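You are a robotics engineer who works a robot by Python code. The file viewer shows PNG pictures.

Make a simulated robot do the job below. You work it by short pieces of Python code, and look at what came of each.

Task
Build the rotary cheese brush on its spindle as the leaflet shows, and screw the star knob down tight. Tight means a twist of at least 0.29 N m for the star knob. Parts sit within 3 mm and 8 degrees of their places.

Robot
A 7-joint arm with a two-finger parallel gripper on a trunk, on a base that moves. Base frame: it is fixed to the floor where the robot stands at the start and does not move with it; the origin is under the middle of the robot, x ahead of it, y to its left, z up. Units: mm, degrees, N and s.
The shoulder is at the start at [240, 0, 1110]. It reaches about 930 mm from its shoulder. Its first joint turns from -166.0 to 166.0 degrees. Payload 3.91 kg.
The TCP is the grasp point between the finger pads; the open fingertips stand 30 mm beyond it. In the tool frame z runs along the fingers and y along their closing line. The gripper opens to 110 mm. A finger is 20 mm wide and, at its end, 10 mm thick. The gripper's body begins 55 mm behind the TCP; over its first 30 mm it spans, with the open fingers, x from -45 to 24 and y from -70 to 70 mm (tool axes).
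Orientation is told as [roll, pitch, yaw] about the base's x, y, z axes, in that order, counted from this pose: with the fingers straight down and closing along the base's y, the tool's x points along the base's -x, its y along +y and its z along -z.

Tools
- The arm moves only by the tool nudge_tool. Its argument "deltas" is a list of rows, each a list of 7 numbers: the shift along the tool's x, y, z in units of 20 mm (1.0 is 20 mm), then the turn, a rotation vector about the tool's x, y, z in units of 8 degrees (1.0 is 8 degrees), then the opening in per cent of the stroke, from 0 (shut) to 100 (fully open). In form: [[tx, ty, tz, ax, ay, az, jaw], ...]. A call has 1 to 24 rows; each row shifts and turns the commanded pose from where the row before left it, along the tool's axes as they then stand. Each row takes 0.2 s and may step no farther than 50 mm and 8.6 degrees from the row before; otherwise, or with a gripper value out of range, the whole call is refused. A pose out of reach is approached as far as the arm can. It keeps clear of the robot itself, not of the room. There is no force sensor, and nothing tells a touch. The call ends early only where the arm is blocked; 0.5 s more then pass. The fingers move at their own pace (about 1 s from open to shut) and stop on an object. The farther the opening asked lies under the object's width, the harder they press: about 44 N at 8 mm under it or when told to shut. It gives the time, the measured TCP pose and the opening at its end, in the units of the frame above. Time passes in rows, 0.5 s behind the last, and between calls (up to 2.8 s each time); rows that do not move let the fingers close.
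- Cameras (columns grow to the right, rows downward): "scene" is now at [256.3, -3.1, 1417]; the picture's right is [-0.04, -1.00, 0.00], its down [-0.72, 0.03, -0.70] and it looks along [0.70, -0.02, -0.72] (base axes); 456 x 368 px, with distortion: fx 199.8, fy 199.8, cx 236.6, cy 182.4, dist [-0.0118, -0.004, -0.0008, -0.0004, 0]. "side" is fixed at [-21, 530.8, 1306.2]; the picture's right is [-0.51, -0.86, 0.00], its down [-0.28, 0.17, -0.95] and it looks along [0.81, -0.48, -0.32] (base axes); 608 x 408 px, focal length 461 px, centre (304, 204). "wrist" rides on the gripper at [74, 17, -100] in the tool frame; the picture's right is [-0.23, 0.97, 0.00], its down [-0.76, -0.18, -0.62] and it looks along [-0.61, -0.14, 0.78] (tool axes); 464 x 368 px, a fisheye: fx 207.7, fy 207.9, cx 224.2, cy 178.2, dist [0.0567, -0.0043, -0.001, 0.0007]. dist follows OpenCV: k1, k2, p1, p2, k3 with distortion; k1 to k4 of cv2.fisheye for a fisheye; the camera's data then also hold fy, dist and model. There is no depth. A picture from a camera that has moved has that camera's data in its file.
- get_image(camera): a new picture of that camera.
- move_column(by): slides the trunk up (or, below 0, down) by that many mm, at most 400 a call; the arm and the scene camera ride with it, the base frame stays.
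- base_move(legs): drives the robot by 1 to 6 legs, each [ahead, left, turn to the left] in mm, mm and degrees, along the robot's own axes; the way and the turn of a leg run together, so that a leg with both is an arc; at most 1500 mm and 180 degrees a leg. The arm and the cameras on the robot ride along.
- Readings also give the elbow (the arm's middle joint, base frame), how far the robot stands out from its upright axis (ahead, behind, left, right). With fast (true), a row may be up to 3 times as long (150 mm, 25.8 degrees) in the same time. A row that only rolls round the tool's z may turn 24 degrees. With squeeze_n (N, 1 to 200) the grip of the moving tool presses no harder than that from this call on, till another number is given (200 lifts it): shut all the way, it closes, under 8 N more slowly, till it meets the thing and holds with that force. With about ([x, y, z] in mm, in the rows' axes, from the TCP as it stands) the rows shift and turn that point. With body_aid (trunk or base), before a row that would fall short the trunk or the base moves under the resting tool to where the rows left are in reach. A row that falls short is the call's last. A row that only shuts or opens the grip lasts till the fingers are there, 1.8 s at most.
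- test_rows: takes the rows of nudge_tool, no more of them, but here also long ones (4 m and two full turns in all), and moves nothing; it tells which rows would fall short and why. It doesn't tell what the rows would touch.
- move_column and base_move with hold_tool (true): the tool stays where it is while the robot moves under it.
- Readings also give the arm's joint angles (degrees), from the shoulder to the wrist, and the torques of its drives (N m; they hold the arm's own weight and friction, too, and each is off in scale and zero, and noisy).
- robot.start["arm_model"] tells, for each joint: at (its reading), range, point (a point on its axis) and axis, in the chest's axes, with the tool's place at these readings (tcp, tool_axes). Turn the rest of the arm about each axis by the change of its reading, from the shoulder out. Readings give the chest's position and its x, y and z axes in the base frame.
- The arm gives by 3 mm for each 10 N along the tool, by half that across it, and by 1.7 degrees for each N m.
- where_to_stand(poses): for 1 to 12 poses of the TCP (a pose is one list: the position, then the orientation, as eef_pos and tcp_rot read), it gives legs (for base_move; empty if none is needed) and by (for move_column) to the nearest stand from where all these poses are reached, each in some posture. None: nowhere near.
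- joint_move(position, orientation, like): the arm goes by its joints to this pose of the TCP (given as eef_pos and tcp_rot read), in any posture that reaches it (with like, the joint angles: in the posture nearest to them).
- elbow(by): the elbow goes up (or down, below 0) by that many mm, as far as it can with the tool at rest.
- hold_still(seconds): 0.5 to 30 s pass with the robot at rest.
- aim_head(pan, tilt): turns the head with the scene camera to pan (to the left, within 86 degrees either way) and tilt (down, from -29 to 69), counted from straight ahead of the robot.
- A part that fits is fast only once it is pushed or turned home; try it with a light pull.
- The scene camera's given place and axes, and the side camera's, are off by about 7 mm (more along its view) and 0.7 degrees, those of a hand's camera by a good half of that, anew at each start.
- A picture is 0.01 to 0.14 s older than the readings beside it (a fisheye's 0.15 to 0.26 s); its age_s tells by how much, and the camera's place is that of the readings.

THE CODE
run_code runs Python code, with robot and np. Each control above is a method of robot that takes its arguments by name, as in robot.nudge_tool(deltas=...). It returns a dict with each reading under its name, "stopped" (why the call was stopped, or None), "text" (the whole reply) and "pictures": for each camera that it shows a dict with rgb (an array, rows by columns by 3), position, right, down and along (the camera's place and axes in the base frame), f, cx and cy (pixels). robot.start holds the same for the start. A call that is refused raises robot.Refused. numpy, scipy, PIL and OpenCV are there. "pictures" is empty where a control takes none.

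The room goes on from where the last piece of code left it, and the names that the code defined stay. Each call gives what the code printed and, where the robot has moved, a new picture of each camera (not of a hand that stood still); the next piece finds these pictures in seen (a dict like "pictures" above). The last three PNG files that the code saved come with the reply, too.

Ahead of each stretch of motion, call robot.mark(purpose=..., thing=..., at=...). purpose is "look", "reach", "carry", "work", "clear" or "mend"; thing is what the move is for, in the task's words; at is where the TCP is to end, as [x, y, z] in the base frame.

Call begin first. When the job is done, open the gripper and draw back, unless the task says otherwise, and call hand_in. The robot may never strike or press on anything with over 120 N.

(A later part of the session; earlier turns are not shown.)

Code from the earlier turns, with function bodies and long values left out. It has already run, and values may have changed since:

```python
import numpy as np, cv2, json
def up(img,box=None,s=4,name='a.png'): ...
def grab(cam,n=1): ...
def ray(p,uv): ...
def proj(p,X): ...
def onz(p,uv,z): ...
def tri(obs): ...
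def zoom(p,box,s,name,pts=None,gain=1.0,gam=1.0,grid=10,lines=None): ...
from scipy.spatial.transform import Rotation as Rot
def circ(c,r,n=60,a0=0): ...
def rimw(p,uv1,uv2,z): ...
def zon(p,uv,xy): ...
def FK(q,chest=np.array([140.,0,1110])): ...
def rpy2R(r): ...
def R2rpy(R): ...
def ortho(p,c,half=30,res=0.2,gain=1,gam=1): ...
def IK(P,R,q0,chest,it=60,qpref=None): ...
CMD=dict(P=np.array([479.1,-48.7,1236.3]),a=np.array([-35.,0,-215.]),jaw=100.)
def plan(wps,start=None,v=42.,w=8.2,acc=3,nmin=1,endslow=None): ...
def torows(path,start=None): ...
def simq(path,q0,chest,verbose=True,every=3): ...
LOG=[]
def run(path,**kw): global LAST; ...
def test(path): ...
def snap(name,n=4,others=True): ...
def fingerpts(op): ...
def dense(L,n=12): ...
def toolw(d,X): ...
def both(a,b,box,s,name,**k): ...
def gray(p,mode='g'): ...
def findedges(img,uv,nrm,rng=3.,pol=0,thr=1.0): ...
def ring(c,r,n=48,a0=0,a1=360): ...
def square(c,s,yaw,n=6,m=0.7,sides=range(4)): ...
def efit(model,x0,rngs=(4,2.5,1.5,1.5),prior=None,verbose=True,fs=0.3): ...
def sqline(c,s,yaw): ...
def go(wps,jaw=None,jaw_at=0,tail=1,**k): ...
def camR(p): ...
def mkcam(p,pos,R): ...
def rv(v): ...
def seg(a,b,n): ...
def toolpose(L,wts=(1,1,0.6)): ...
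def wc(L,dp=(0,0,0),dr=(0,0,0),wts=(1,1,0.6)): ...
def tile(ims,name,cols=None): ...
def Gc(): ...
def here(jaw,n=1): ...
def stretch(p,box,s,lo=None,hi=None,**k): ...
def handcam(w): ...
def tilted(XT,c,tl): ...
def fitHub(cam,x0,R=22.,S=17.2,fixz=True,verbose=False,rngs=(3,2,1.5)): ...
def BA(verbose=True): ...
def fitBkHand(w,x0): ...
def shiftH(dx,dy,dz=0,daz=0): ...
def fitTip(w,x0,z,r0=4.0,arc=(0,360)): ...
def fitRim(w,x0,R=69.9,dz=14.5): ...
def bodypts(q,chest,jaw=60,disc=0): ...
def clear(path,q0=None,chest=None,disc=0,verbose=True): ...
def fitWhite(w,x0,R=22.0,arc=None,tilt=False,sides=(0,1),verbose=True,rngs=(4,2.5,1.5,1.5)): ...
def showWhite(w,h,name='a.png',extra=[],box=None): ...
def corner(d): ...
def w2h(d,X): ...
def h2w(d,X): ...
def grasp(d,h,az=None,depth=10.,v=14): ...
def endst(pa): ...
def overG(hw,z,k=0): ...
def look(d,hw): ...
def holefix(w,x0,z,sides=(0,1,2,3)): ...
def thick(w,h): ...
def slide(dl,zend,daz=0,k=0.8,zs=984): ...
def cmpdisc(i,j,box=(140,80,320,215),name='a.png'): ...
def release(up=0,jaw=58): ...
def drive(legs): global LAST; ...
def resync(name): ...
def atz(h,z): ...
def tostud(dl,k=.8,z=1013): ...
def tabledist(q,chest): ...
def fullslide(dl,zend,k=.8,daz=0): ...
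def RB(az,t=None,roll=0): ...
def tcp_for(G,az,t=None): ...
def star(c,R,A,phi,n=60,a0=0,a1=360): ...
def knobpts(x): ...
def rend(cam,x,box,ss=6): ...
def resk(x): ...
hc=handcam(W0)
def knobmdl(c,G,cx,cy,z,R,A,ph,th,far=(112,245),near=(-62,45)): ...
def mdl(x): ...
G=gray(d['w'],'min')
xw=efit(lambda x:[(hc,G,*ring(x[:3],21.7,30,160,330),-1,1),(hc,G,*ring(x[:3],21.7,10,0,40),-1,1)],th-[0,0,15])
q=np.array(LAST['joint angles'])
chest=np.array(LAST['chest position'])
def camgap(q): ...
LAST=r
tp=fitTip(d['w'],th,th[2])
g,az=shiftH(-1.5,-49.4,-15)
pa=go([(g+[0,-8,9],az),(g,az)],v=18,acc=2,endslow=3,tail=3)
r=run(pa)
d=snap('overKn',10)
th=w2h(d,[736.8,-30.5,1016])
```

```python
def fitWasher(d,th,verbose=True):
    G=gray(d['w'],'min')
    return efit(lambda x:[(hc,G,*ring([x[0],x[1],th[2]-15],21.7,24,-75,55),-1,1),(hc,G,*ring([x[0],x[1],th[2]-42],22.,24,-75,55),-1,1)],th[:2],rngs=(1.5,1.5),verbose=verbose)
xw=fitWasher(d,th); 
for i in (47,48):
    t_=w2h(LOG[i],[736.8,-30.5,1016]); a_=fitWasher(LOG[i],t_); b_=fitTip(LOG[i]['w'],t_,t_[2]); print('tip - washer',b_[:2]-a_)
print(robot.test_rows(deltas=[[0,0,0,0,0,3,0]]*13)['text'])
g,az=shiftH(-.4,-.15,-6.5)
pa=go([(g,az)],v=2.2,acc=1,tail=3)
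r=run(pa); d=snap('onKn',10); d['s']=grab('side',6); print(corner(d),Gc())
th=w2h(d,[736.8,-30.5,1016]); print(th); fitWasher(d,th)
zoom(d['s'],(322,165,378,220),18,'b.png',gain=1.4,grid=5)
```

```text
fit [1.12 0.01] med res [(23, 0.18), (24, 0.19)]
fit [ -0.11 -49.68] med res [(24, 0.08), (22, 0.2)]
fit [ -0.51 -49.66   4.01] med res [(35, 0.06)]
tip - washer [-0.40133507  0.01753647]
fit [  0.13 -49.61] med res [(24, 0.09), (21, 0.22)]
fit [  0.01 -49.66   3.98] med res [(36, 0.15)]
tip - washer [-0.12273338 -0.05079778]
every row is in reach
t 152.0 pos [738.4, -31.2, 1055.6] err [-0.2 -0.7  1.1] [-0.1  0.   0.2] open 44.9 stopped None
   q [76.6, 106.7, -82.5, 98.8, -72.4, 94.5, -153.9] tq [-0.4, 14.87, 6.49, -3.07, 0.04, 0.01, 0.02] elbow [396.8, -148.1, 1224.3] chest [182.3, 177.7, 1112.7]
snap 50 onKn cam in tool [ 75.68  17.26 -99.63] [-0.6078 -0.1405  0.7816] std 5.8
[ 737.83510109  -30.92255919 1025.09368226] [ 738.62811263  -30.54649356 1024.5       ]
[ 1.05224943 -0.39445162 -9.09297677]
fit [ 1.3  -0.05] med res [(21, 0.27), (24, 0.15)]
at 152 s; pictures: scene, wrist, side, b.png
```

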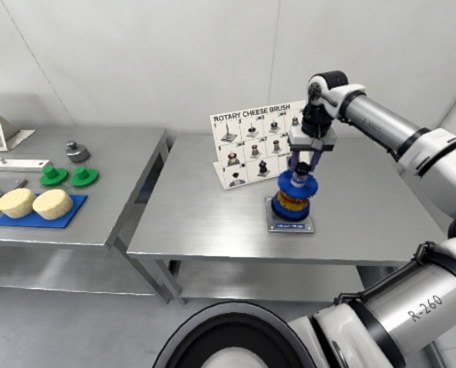

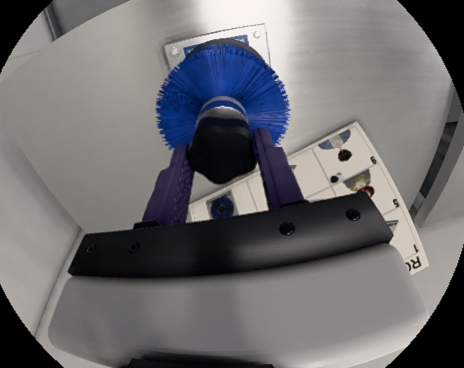

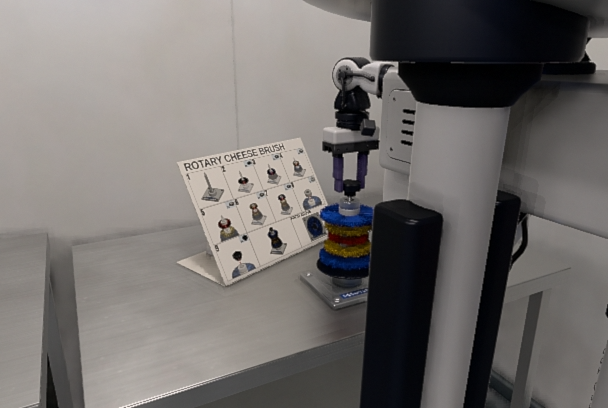

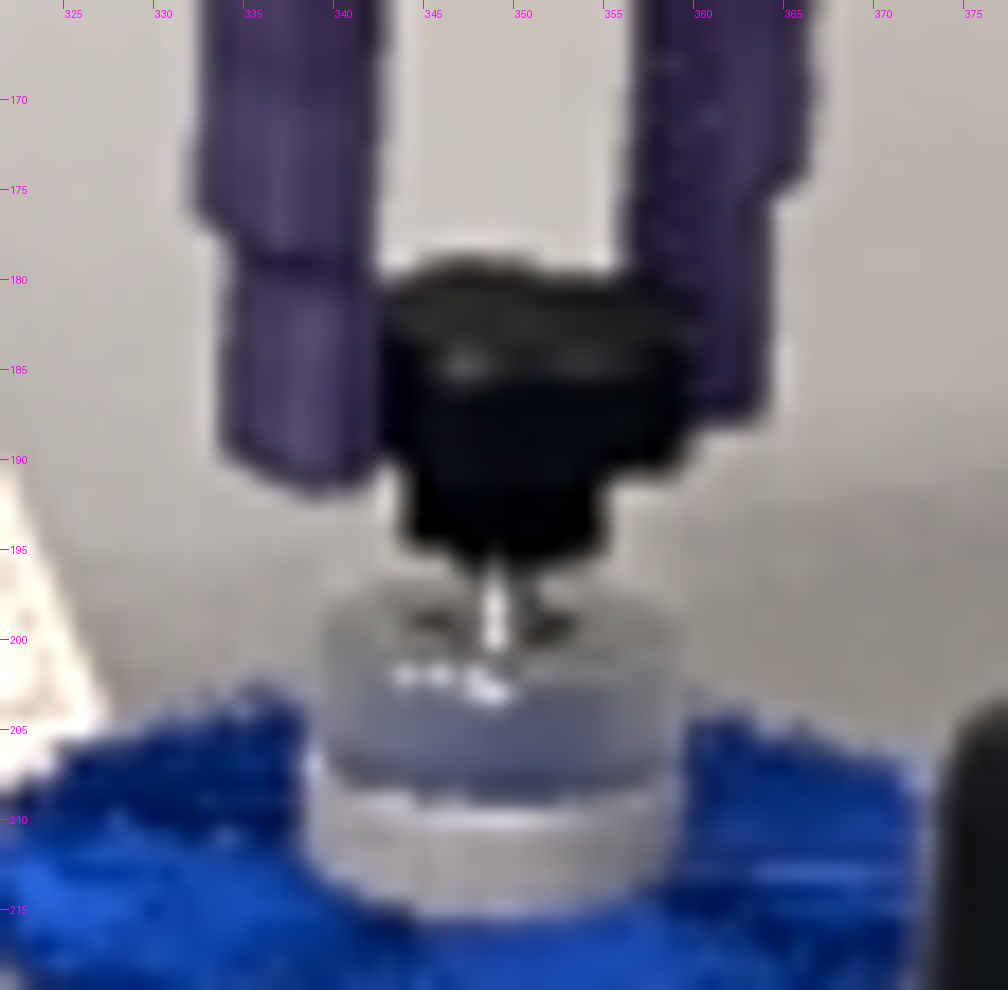

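```python
g,az=shiftH(0,0,-3.5)
pa=go([(g,az)],v=1.8,acc=1,tail=3)
r=run(pa); d=snap('onKn2',10); d['s']=grab('side',6); print(corner(d),Gc())
th=w2h(d,[736.8,-30.5,1016]); print(th); fitWasher(d,th)
def knobtop(s):
    g=gray(s); col=g[172:200,347:353].mean(1); k=np.argmax(col<(col[0]+col.min())/2); t=(col[0]+col.min())/2
    return 172+k-1+(col[k-1]-t)/(col[k-1]-col[k])
print([round(knobtop(LOG[i]['s']),2) for i in (49,50,51)])
zoom(d['s'],(322,165,378,220),18,'b.png',gain=1.4,grid=5)
```

```text
t 153.1 pos [737.8, -30.7, 1053.0] err [-0.8 -0.2  2. ] [0.  0.  0.1] open 44.9 stopped None
   q [76.5, 106.5, -82.8, 98.9, -72.6, 94.3, -153.8] tq [-0.57, 14.56, 6.28, -2.94, 0.09, -0.05, -0.01] elbow [399.3, -148.1, 1222.3] chest [182.2, 177.7, 1112.8]
snap 51 onKn2 cam in tool [ 72.75  18.3  -98.5 ] [-0.606  -0.1423  0.7827] std 4.1
[ 738.45920282  -30.19511459 1021.83519474] [ 738.62811263  -30.54649356 1021.        ]
[ 1.64570154  0.35957566 -5.83590426]
fit [1.6  0.41] med res [(23, 0.3), (24, 0.2)]
[np.float64(176.65), np.float64(179.33), np.float64(180.89)]
at 153 s; pictures: scene, wrist, side, b.png
```

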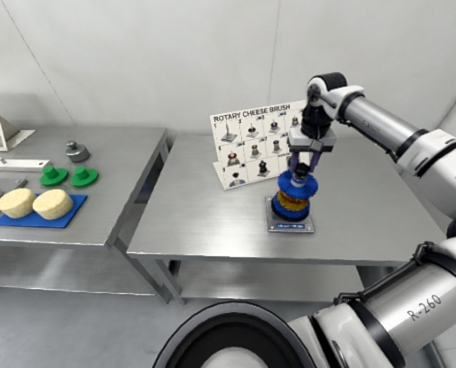

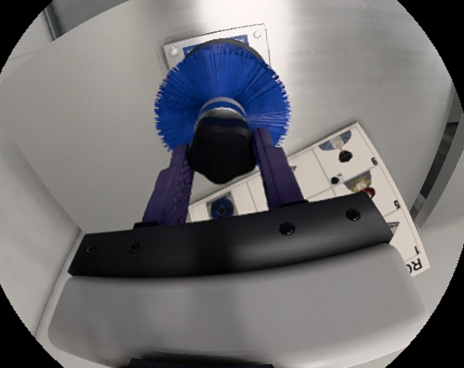

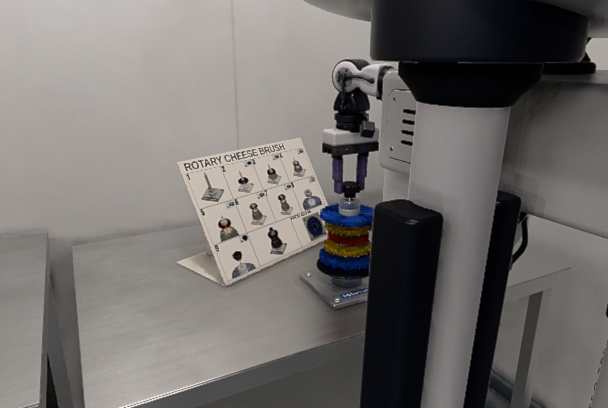

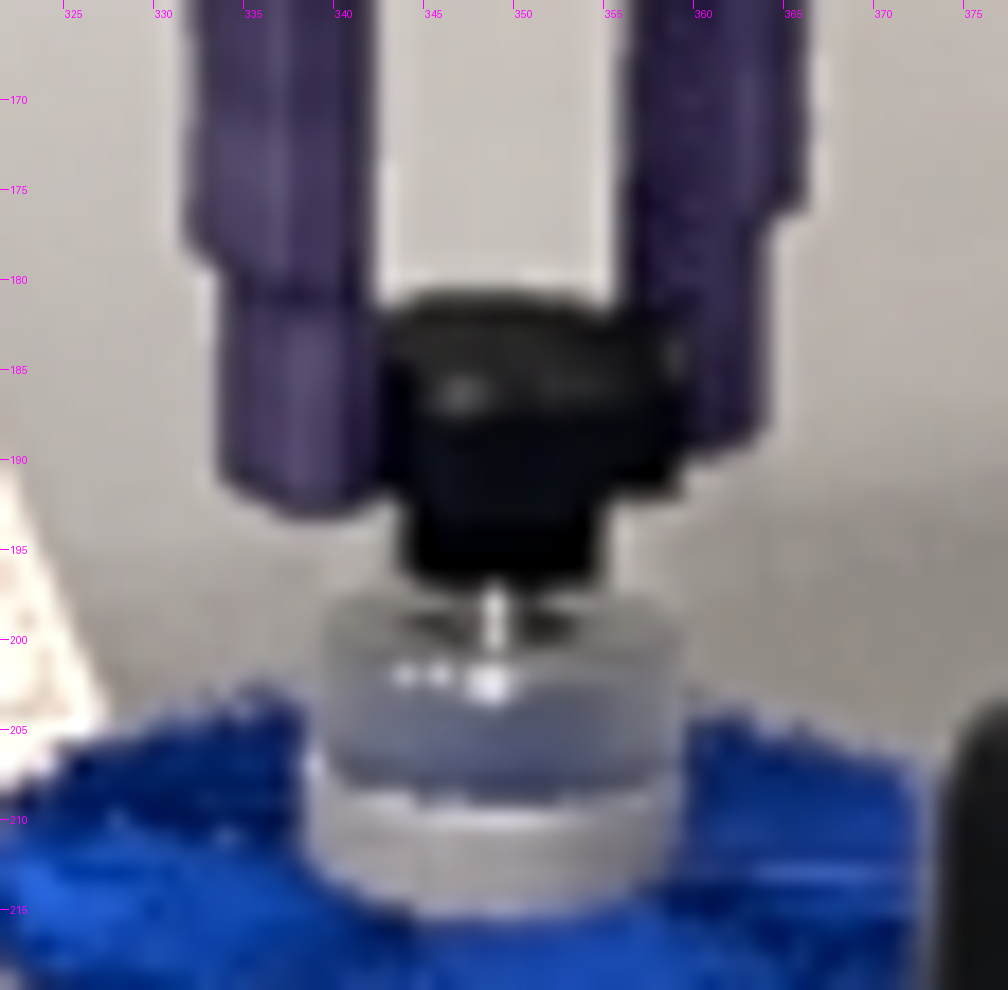

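```python
g,az=shiftH(0.15,0.1,-3.5)
pa=go([(g,az)],v=1.8,acc=1,tail=3)
r=run(pa); d=snap('onKn3',10); d['s']=grab('side',6); print(corner(d),Gc())
th=w2h(d,[736.8,-30.5,1016]); print(th); fitWasher(d,th)
print([round(knobtop(LOG[i]['s']),2) for i in (49,50,51,52)])
zoom(d['s'],(322,165,378,220),18,'b.png',gain=1.4,grid=5)
```

```text
t 154.2 pos [737.8, -30.6, 1053.0] err [-0.7  0.   5.5] [0.  0.  0.1] open 44.9 stopped None
   q [76.4, 106.4, -82.9, 98.9, -72.7, 94.3, -153.8] tq [-0.72, 12.89, 4.69, -1.6, 0.17, 0.0, 0.01] elbow [398.3, -148.9, 1219.1] chest [181.9, 177.8, 1112.8]
snap 52 onKn3 cam in tool [ 72.84  18.19 -98.4 ] [-0.6064 -0.1423  0.7824] std 4.9
[ 738.39875563  -30.17934179 1020.99464851] [ 738.47471406  -30.64119772 1017.5       ]
[ 1.58608131  0.37332087 -4.99503079]
fit [1.84 0.33] med res [(22, 0.32), (24, 0.21)]
[np.float64(176.65), np.float64(179.33), np.float64(180.89), np.float64(180.89)]
at 154 s; pictures: scene, wrist, side, b.png
```

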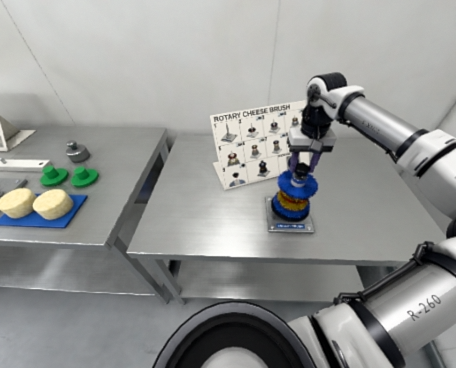

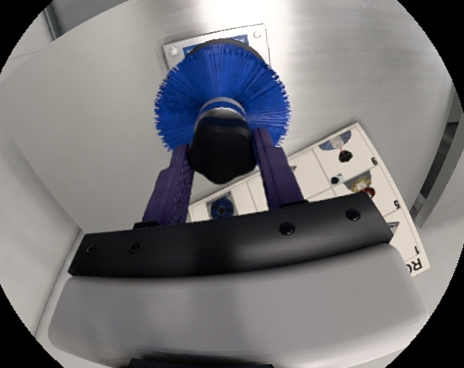

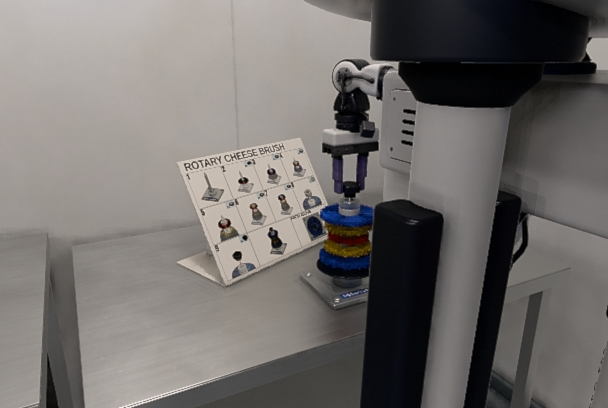

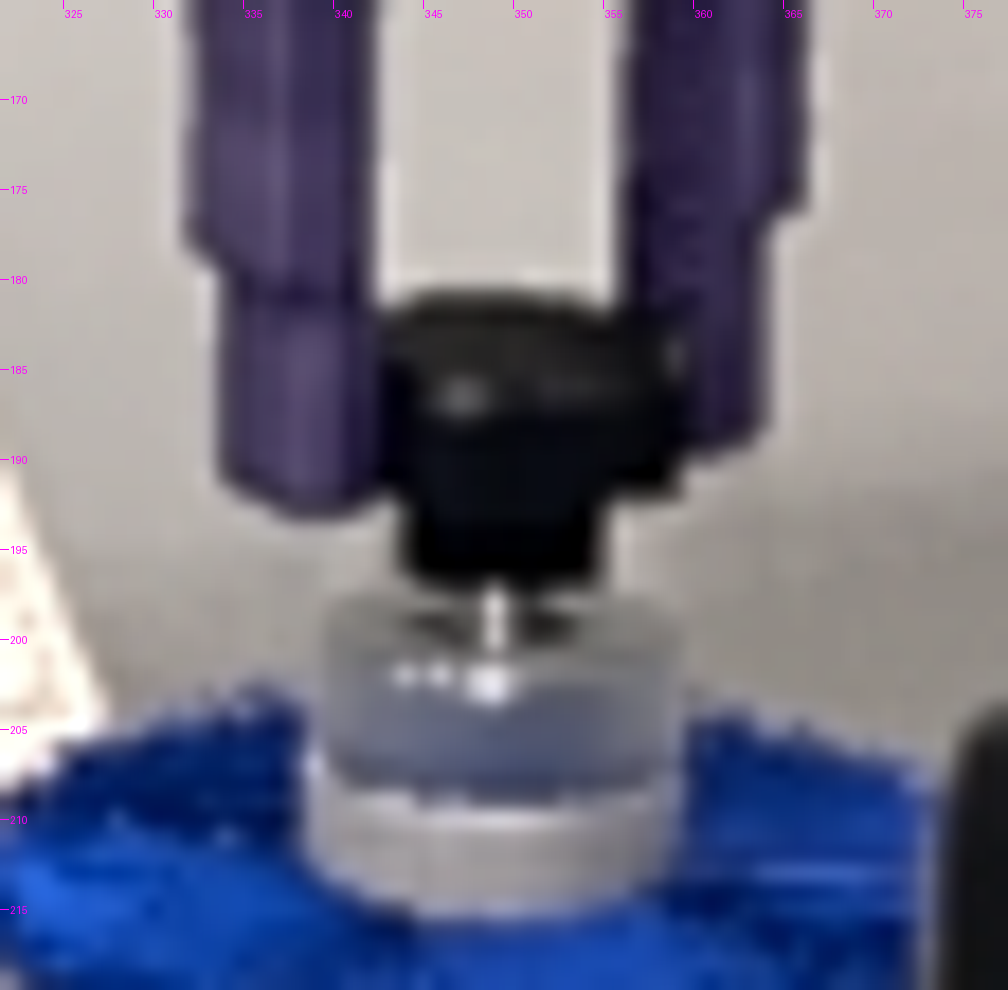

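```python
ABOUT=np.array([1.4,-0.25,30.])
def roll(degs,jaw,about=None,dz=None,tail=0,**kw):
    """clockwise (seen from above) for positive degs"""
    global LAST
    about=ABOUT if about is None else about
    rows=[[0,0,0,0,0,float(x)/8,jaw] for x in degs]+[[0,0,0,0,0,0,jaw]]*tail
    k=dict(about=[float(x) for x in about]) if np.abs(about[:2]).max()>0 else {}
    r=robot.nudge_tool(deltas=rows,**k,**kw); LAST=r
    piv=CMD['P']+RB(*CMD['a'])@about; CMD['a']=CMD['a']-[sum(degs),0,0]; CMD['P']=piv-RB(*CMD['a'])@about; CMD['jaw']=jaw
    e=np.array(r['eef_pos'])-CMD['P']; er=np.degrees(Rot.from_matrix(rpy2R(r['tcp_rot'])@RB(*CMD['a']).T).as_rotvec())
    print('t',r['time_s'],'pos',r['eef_pos'],'err',e.round(1),er.round(2),'open',r['opening'],'stopped',r['stopped']); print('   q',r['joint angles'],'tq',r['joint torques'],'elbow',r['elbow'],'chest',r['chest position'],r.get("joints allow a turn about the tool's z of"))
    if r['stopped'] or 'out of reach' in r['text']: print(r['text'])
    return r
def knobbot(s,ref=None):
    g=gray(s); out=[]
    for cols in ((344,346),(353,355)):
        col=g[190:204,cols[0]:cols[1]].mean(1); out.append(col.round(0))
    return out
robot.mark(purpose='work',thing='star knob',at=[737,-31,1045])
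r=roll([10,18,23,23,23,23,16,8],0,tail=2)
d=snap('turn1a',6); d['s']=grab('side',6); print(corner(d),knobtop(d['s']))
tile([zoom(LOG[i]['s'],(328,170,372,214),14,None,gain=1.4,grid=5) for i in (52,53)],'a.png')
```

```text
t 156.3 pos [735.3, -31.5, 1050.7] err [-0.7  0.3  3.2] [ 0.14 -0.03  0.3 ] open 44.9 stopped None
   q [77.4, 110.9, -86.8, 99.5, -68.8, 89.7, -11.7] tq [-1.35, 12.86, 5.23, -5.04, -0.55, -0.76, 0.04] elbow [389.2, -142.0, 1245.1] chest [182.2, 178.6, 1114.8] [50.0, -160.0]
snap 53 turn1a cam in tool [  72.08   17.04 -100.5 ] [-0.6082 -0.1415  0.7811] std 3.6
[ 734.83407338  -31.97286219 1020.06480984] 195.23474801061008
at 156 s; pictures: scene, wrist, side, a.png
```

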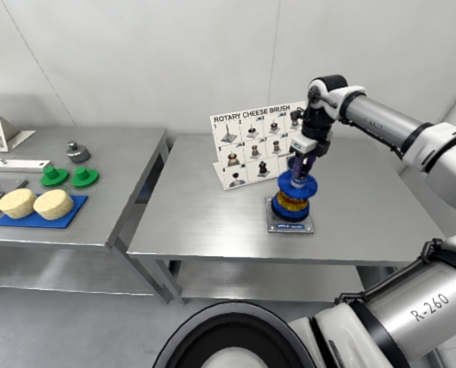

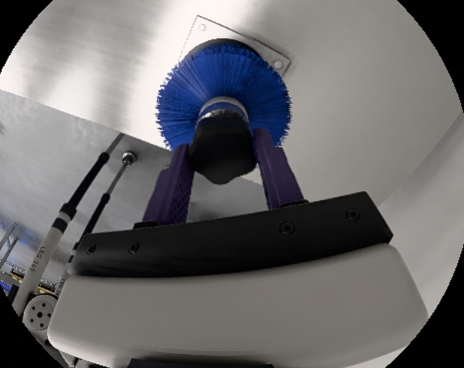

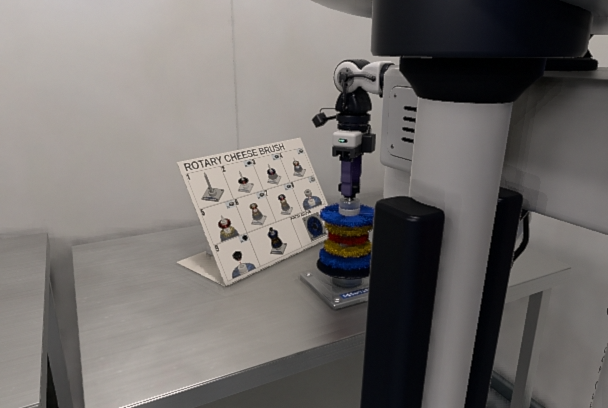

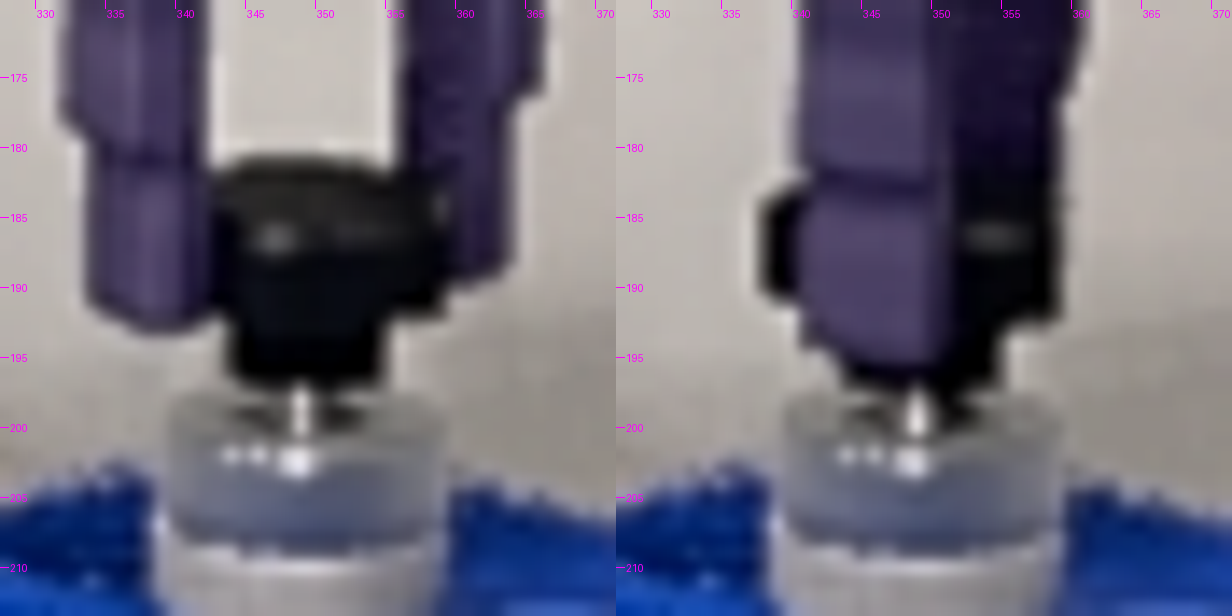

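```python
print(robot.test_rows(deltas=[[0,0,0,0,0,2.8,0]]*7)['text'])
r=roll([10,18,23,23,23,23,16,8],0,tail=2)
d=snap('turn1b',6); d['s']=grab('side',6); print(corner(d))
def washerz(d,k=(1.5,0.3)):
    G=gray(d['w'],'min'); z0=1001-corner(d)[2]
    return efit(lambda x:[(hc,G,*ring([k[0],x[1],x[0]-27],22.,24,-75,55),-1,1)],[z0,k[1]],rngs=(2,1.5))
for i in (51,52,53,54): washerz(LOG[i])
tile([zoom(LOG[i]['s'],(328,170,372,214),14,None,gain=1.4,grid=5) for i in (52,54)],'a.png')
tile([zoom(LOG[i]['w'],(180,90,270,190),5,None,gain=1.8) for i in (52,53,54)],'b.png')
```

```text
every row is in reach
t 158.4 pos [735.7, -29.2, 1051.0] err [-1.6  0.2  3.5] [0.  0.  0.4] open 44.9 stopped None
   q [76.9, 109.4, -85.6, 99.5, -70.2, 90.9, 133.3] tq [0.12, 12.86, 4.61, -3.92, -0.49, -0.2, 0.04] elbow [394.1, -144.9, 1235.2] chest [182.6, 178.7, 1114.7] [40.0, -310.0]
snap 54 turn1b cam in tool [ 72.42  16.46 -99.  ] [-0.6067 -0.1419  0.7822] std 3.9
[ 736.50116142  -28.77935539 1019.68937137]
fit [-20.38   0.41] med res [(24, 0.07)]
fit [-20.39   0.41] med res [(24, 0.08)]
fit [-21.65  -0.48] med res [(24, 0.09)]
fit [-21.05   0.57] med res [(24, 0.11)]
at 158 s; pictures: scene, wrist, side, a.png, b.png
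```

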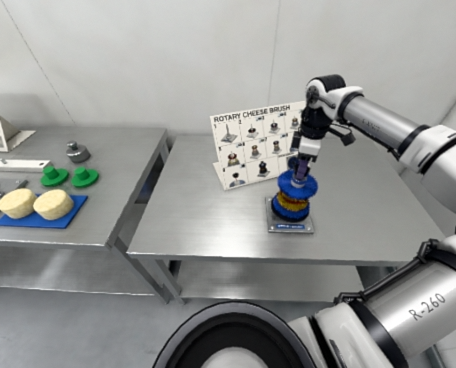

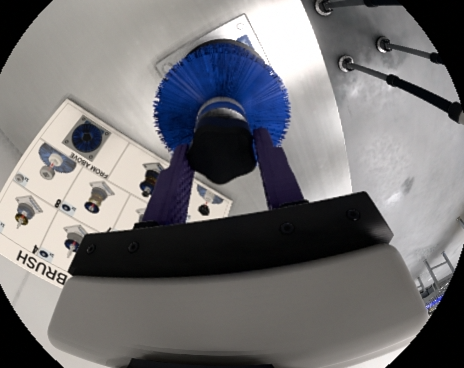

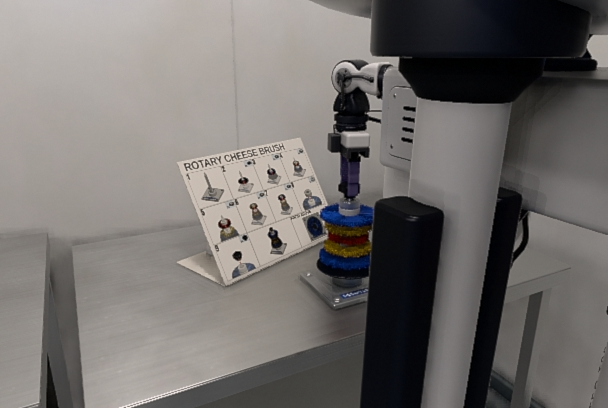

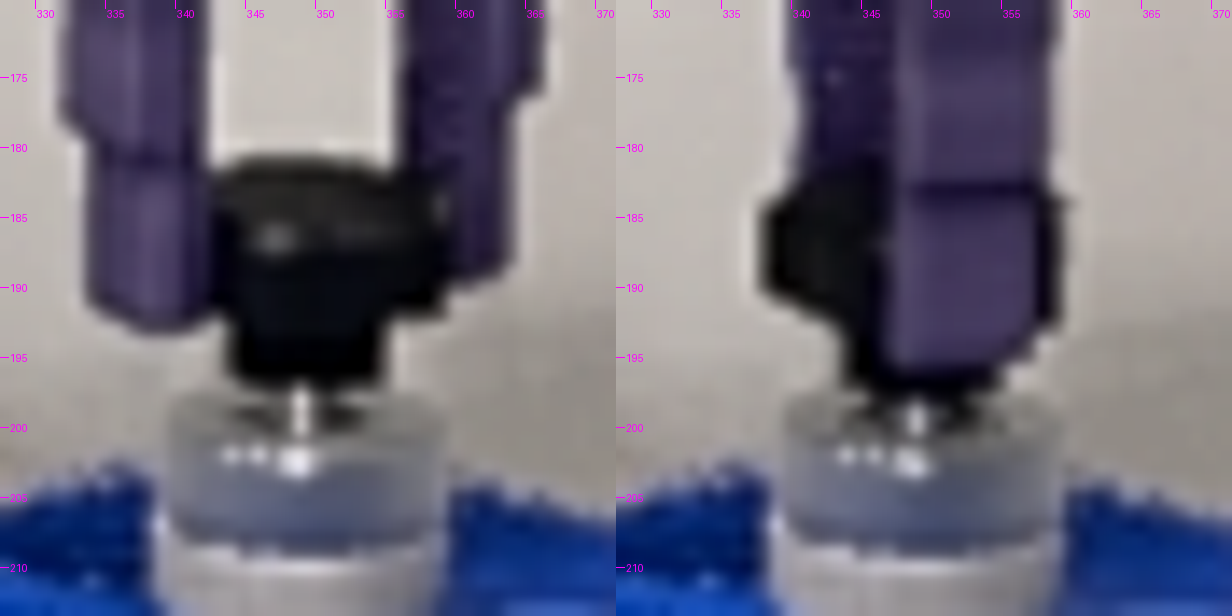

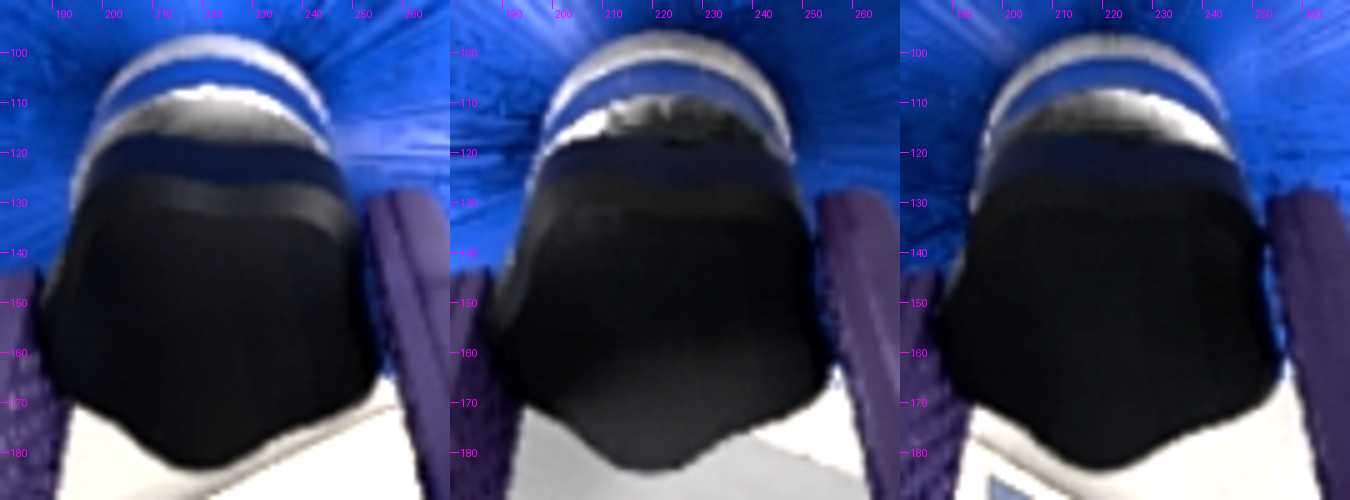

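```python
AX=np.array([737.1,-30.6]); ZERO=np.array([0,0,30.])
def prof(total,vmax=23.5):
    a=abs(total); n=2
    while True:
        i=np.arange(n); w=np.minimum(1,np.minimum((i+1)/2.2,(n-i)/2.2))
        if w.sum()*vmax>=a: return list(np.sign(total)*w/w.sum()*a)
        n+=1
def regrip(back,ztip,sq):
    global LAST
    a=CMD['a'].copy(); P0=CMD['P'].copy(); R=RB(*a); Pn=np.r_[AX,ztip+30]
    rows=[[0,0,0,0,0,0,56],[*(R.T@(Pn-P0)/20),0,0,0,56]]+[[0,0,0,0,0,x/8,56] for x in prof(-back)]+[[0,0,0,0,0,0,56],[0,0,0,0,0,0,0],[0,0,0,0,0,0,0]]
    r=robot.nudge_tool(deltas=[[float(x) for x in w_] for w_ in rows],squeeze_n=sq); LAST=r
    CMD['P']=Pn; CMD['a']=a+[back,0,0]; CMD['jaw']=0
    e=np.array(r['eef_pos'])-CMD['P']; er=np.degrees(Rot.from_matrix(rpy2R(r['tcp_rot'])@RB(*CMD['a']).T).as_rotvec())
    print('t',r['time_s'],'pos',r['eef_pos'],'err',e.round(1),er.round(2),'open',r['opening'],'stopped',r['stopped']); print('   q',r['joint angles'],'tq',r['joint torques'],'elbow',r['elbow'])
    return r
def knobinhand(d,ph0=-54,z=15.2):
    G=gray(d['w'])
    return efit(lambda x:knobmdl(hc,G,x[0],x[1],z,22.96,1.9,x[2],16.1,far=(125,250),near=(-60,45)),[.5,0,ph0],rngs=(3,2,1.5))
r=regrip(288,1019.6,15)
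d=snap('grip2',6); d['s']=grab('side',6); print(corner(d),knobtop(d['s'])); knobinhand(d); washerz(d,(0,0))
tile([zoom(LOG[i]['s'],(328,170,372,214),14,None,gain=1.4,grid=5) for i in (52,55)],'a.png')
tile([zoom(LOG[i]['w'],(180,90,270,190),5,None,gain=1.8) for i in (52,55)],'b.png')
```

```text
t 164.4 pos [736.7, -31.6, 1050.9] err [-0.4 -1.   1.3] [-0.1  0.   0.4] open 45.4 stopped None
   q [75.5, 100.1, -77.9, 99.3, -78.0, 100.1, -152.4] tq [-0.04, 15.31, 6.52, -2.07, -0.05, 0.05, 0.02] elbow [405.1, -156.0, 1187.9]
snap 55 grip2 cam in tool [  72.94   18.29 -101.13] [-0.6075 -0.1413  0.7816] std 7.4
[ 737.22657214  -30.92311307 1020.92448322] 181.49514563106797
fit [  1.14   0.   -54.69] med res [(40, 0.1), (29, 0.51)]
fit [-22.7    0.48] med res [(24, 0.09)]
at 164 s; pictures: scene, wrist, side, a.png, b.png
```

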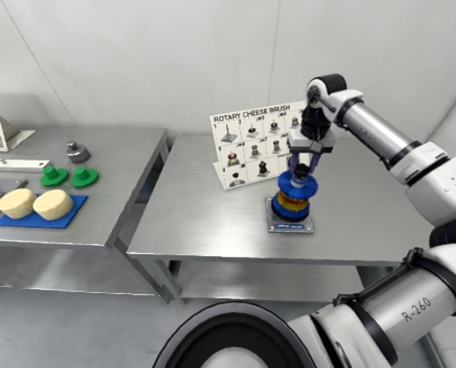

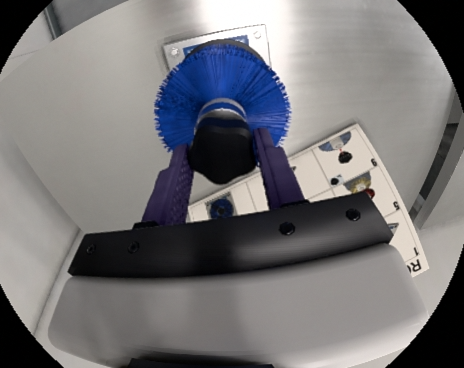

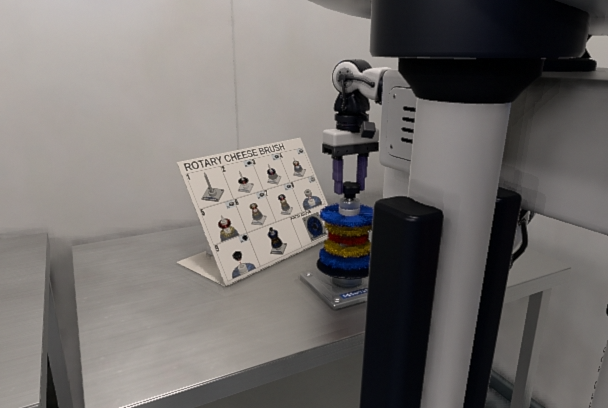

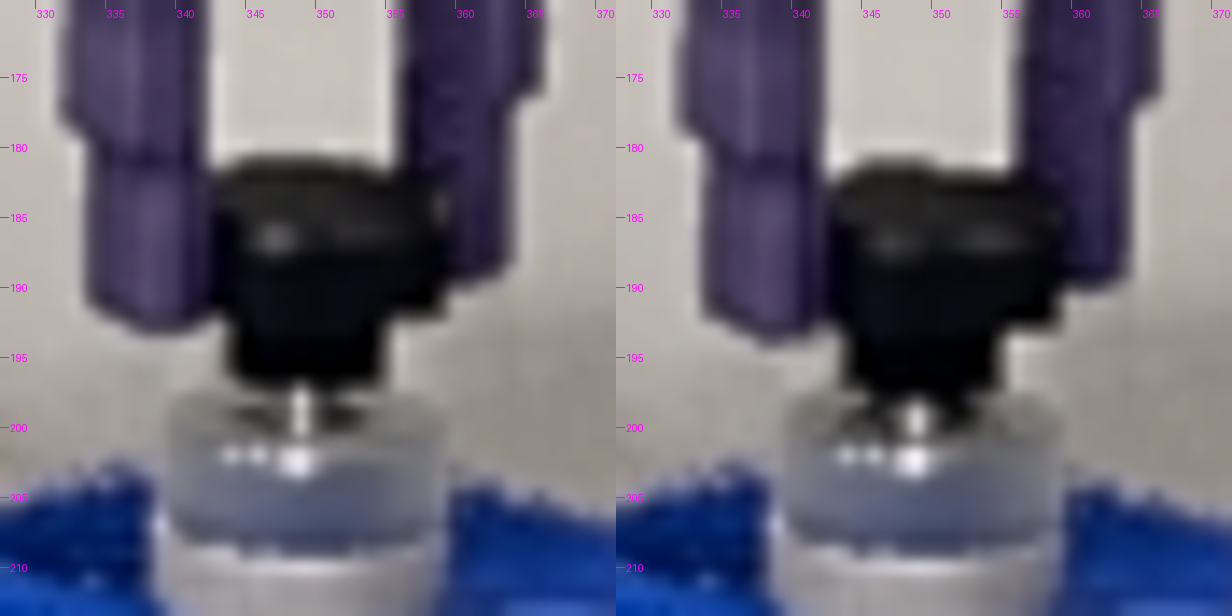

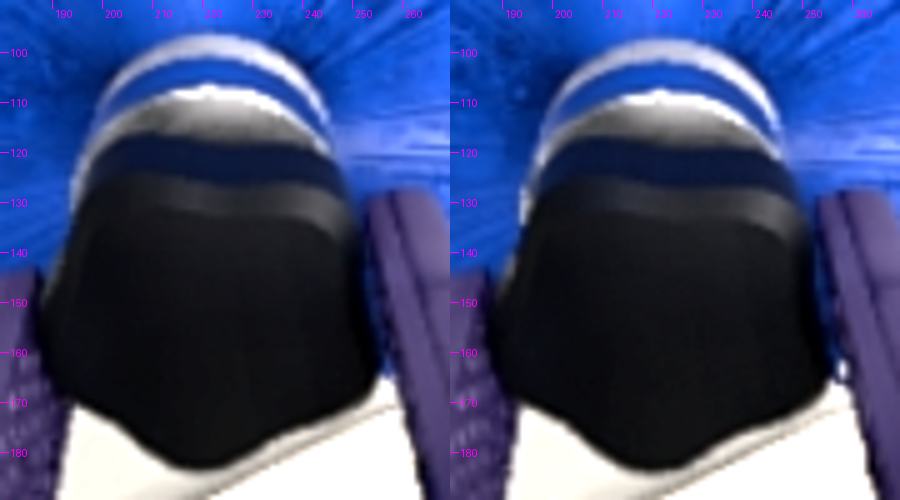

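```python
AX=np.array([736.6,-30.4])
r=roll(prof(312),0,about=np.array([.6,0,30]),tail=2)
d=snap('turn2',4,False); knobinhand(d)
if abs(r['joint torques'][6])<0.15:
    r=regrip(324,1017.9,15)
    d=snap('grip3',6); d['s']=grab('side',6); print(corner(d),knobtop(d['s'])); knobinhand(d,-90)
    tile([zoom(LOG[i]['s'],(328,170,372,214),14,None,gain=1.4,grid=5) for i in (55,-1)],'a.png')
    tile([zoom(LOG[i]['w'],(180,90,270,190),5,None,gain=1.8) for i in (55,-2,-1)],'b.png')
```

```text
t 167.9 pos [736.5, -31.0, 1049.9] err [-0.4 -0.9  0.3] [0.14 0.14 0.  ] open 45.4 stopped None
   q [77.1, 111.3, -87.4, 99.4, -68.4, 89.0, 156.8] tq [-0.34, 14.43, 6.03, -4.3, -0.18, 0.14, 0.07] elbow [392.8, -137.2, 1248.4] chest [182.1, 178.8, 1116.0] [10.0, -330.0]
snap 56 turn2 cam in tool [ 72.26  17.59 -99.64] [-0.6077 -0.1435  0.7811] std 4.0
fit [  0.98   0.07 -54.04] med res [(40, 0.09), (31, 0.46)]
t 174.3 pos [736.7, -30.8, 1048.3] err [ 0.1 -0.4  0.4] [ 0.13 -0.18  0.3 ] open 45.4 stopped None
   q [75.5, 98.7, -76.9, 99.6, -79.0, 101.1, -163.9] tq [-0.26, 15.08, 6.45, -1.77, 0.02, 0.04, 0.02] elbow [405.9, -153.9, 1176.1]
snap 57 grip3 cam in tool [  72.78   17.23 -100.82] [-0.6054 -0.1457  0.7825] std 5.2
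[ 737.1411365   -30.64958383 1018.38252587] 181.86761710794298
fit [ -0.47   0.25 -89.73] med res [(39, 0.2), (23, 0.17)]
at 174 s; pictures: scene, wrist, side, a.png, b.png
```

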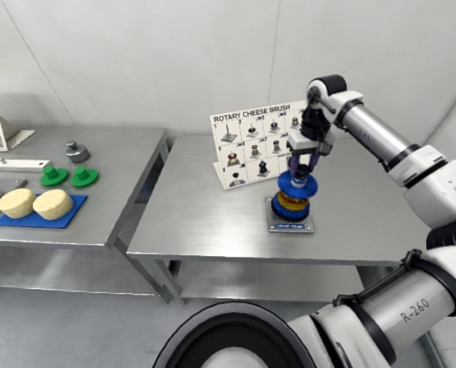

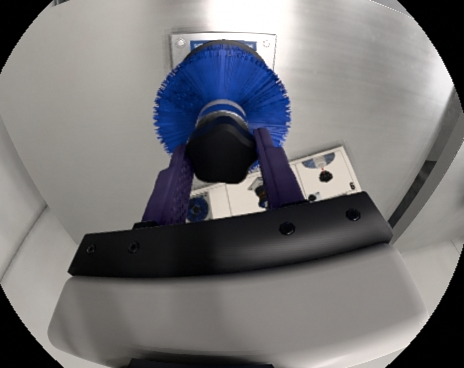

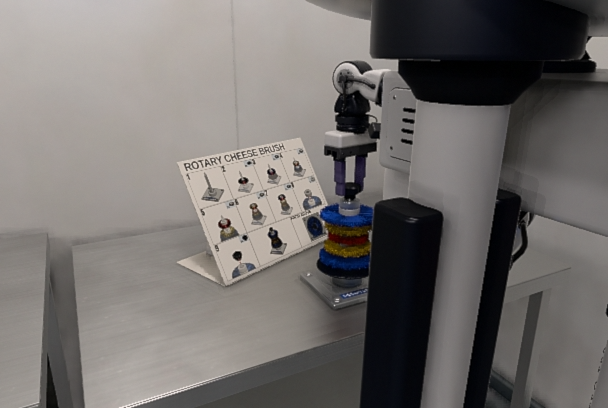

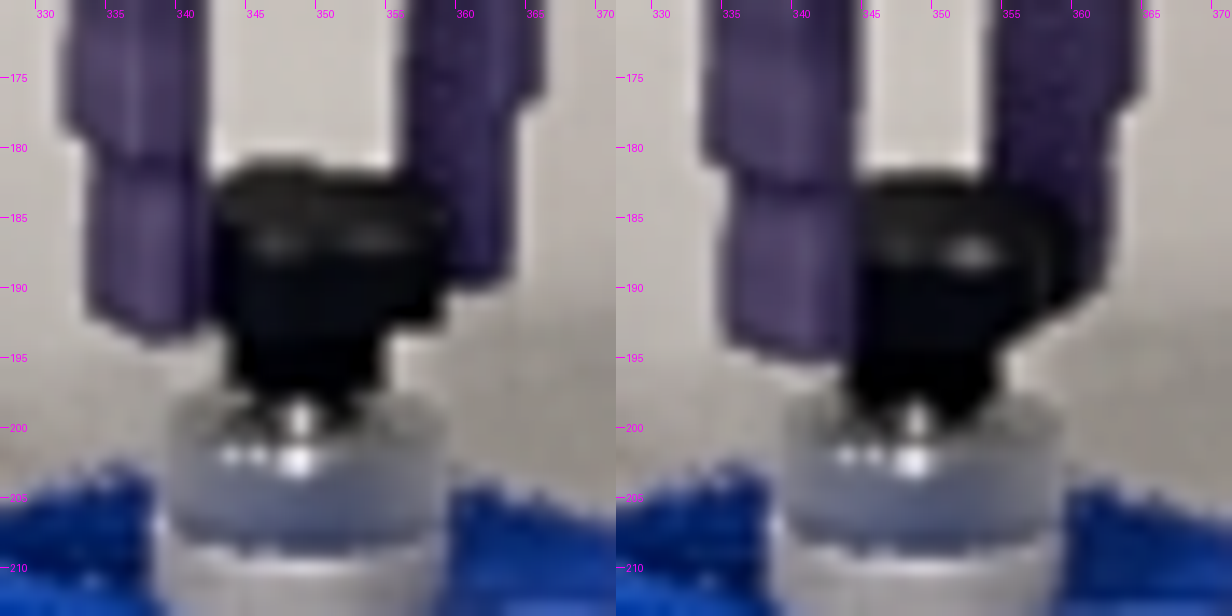

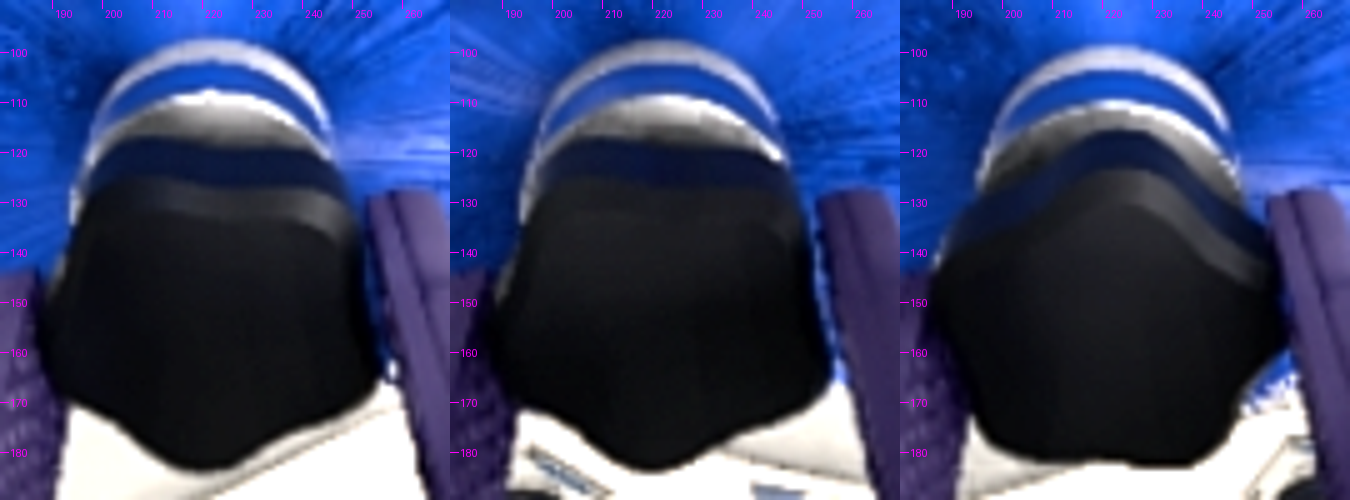

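```python
r=roll(prof(324),0,about=ZERO,tail=2)
d=snap('turn3',4,False); k_=knobinhand(d,-90)
if abs(r['joint torques'][6])<0.15 and abs(k_[2]+90)<3:
    r=regrip(324,1016.6,15)
    d=snap('grip4',6); d['s']=grab('side',6); print(corner(d),knobtop(d['s'])); knobinhand(d,-54)
    tile([zoom(LOG[i]['s'],(328,170,372,214),14,None,gain=1.4,grid=5) for i in (57,-1)],'a.png')
tile([zoom(LOG[i]['w'],(180,90,270,190),5,None,gain=1.8) for i in (57,-2,-1)],'b.png')
```

```text
t 178.5 pos [735.8, -30.0, 1046.9] err [-0.8  0.4 -1. ] [-0.01  0.28  0.2 ] open 45.4 stopped None
   q [77.0, 110.3, -86.7, 99.5, -69.3, 90.0, 157.0] tq [-0.44, 16.44, 7.87, -5.03, 0.09, 0.01, -0.1] elbow [391.3, -141.2, 1241.0] chest [181.5, 177.4, 1114.5] [10.0, -330.0]
snap 58 turn3 cam in tool [ 73.98  17.17 -99.98] [-0.6068 -0.1423  0.782 ] std 3.1
fit [ -0.55   0.19 -90.02] med res [(39, 0.22), (20, 0.29)]
t 185.4 pos [736.3, -31.4, 1048.2] err [-0.3 -1.   1.6] [-0.1  -0.02  0.3 ] open 45.4 stopped None
   q [75.3, 98.8, -76.8, 99.4, -79.1, 101.4, -163.9] tq [-0.2, 13.93, 5.64, -0.9, -0.04, -0.05, 0.03] elbow [405.2, -156.3, 1175.3]
snap 59 grip4 cam in tool [ 72.72  19.14 -99.73] [-0.609  -0.1423  0.7803] std 4.6
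[ 736.7836417   -30.32791217 1017.64026043] 182.80674631061137
fit [  0.52  -0.09 -54.46] med res [(40, 0.16), (31, 0.4)]
at 185 s; pictures: scene, wrist, side, a.png, b.png
```

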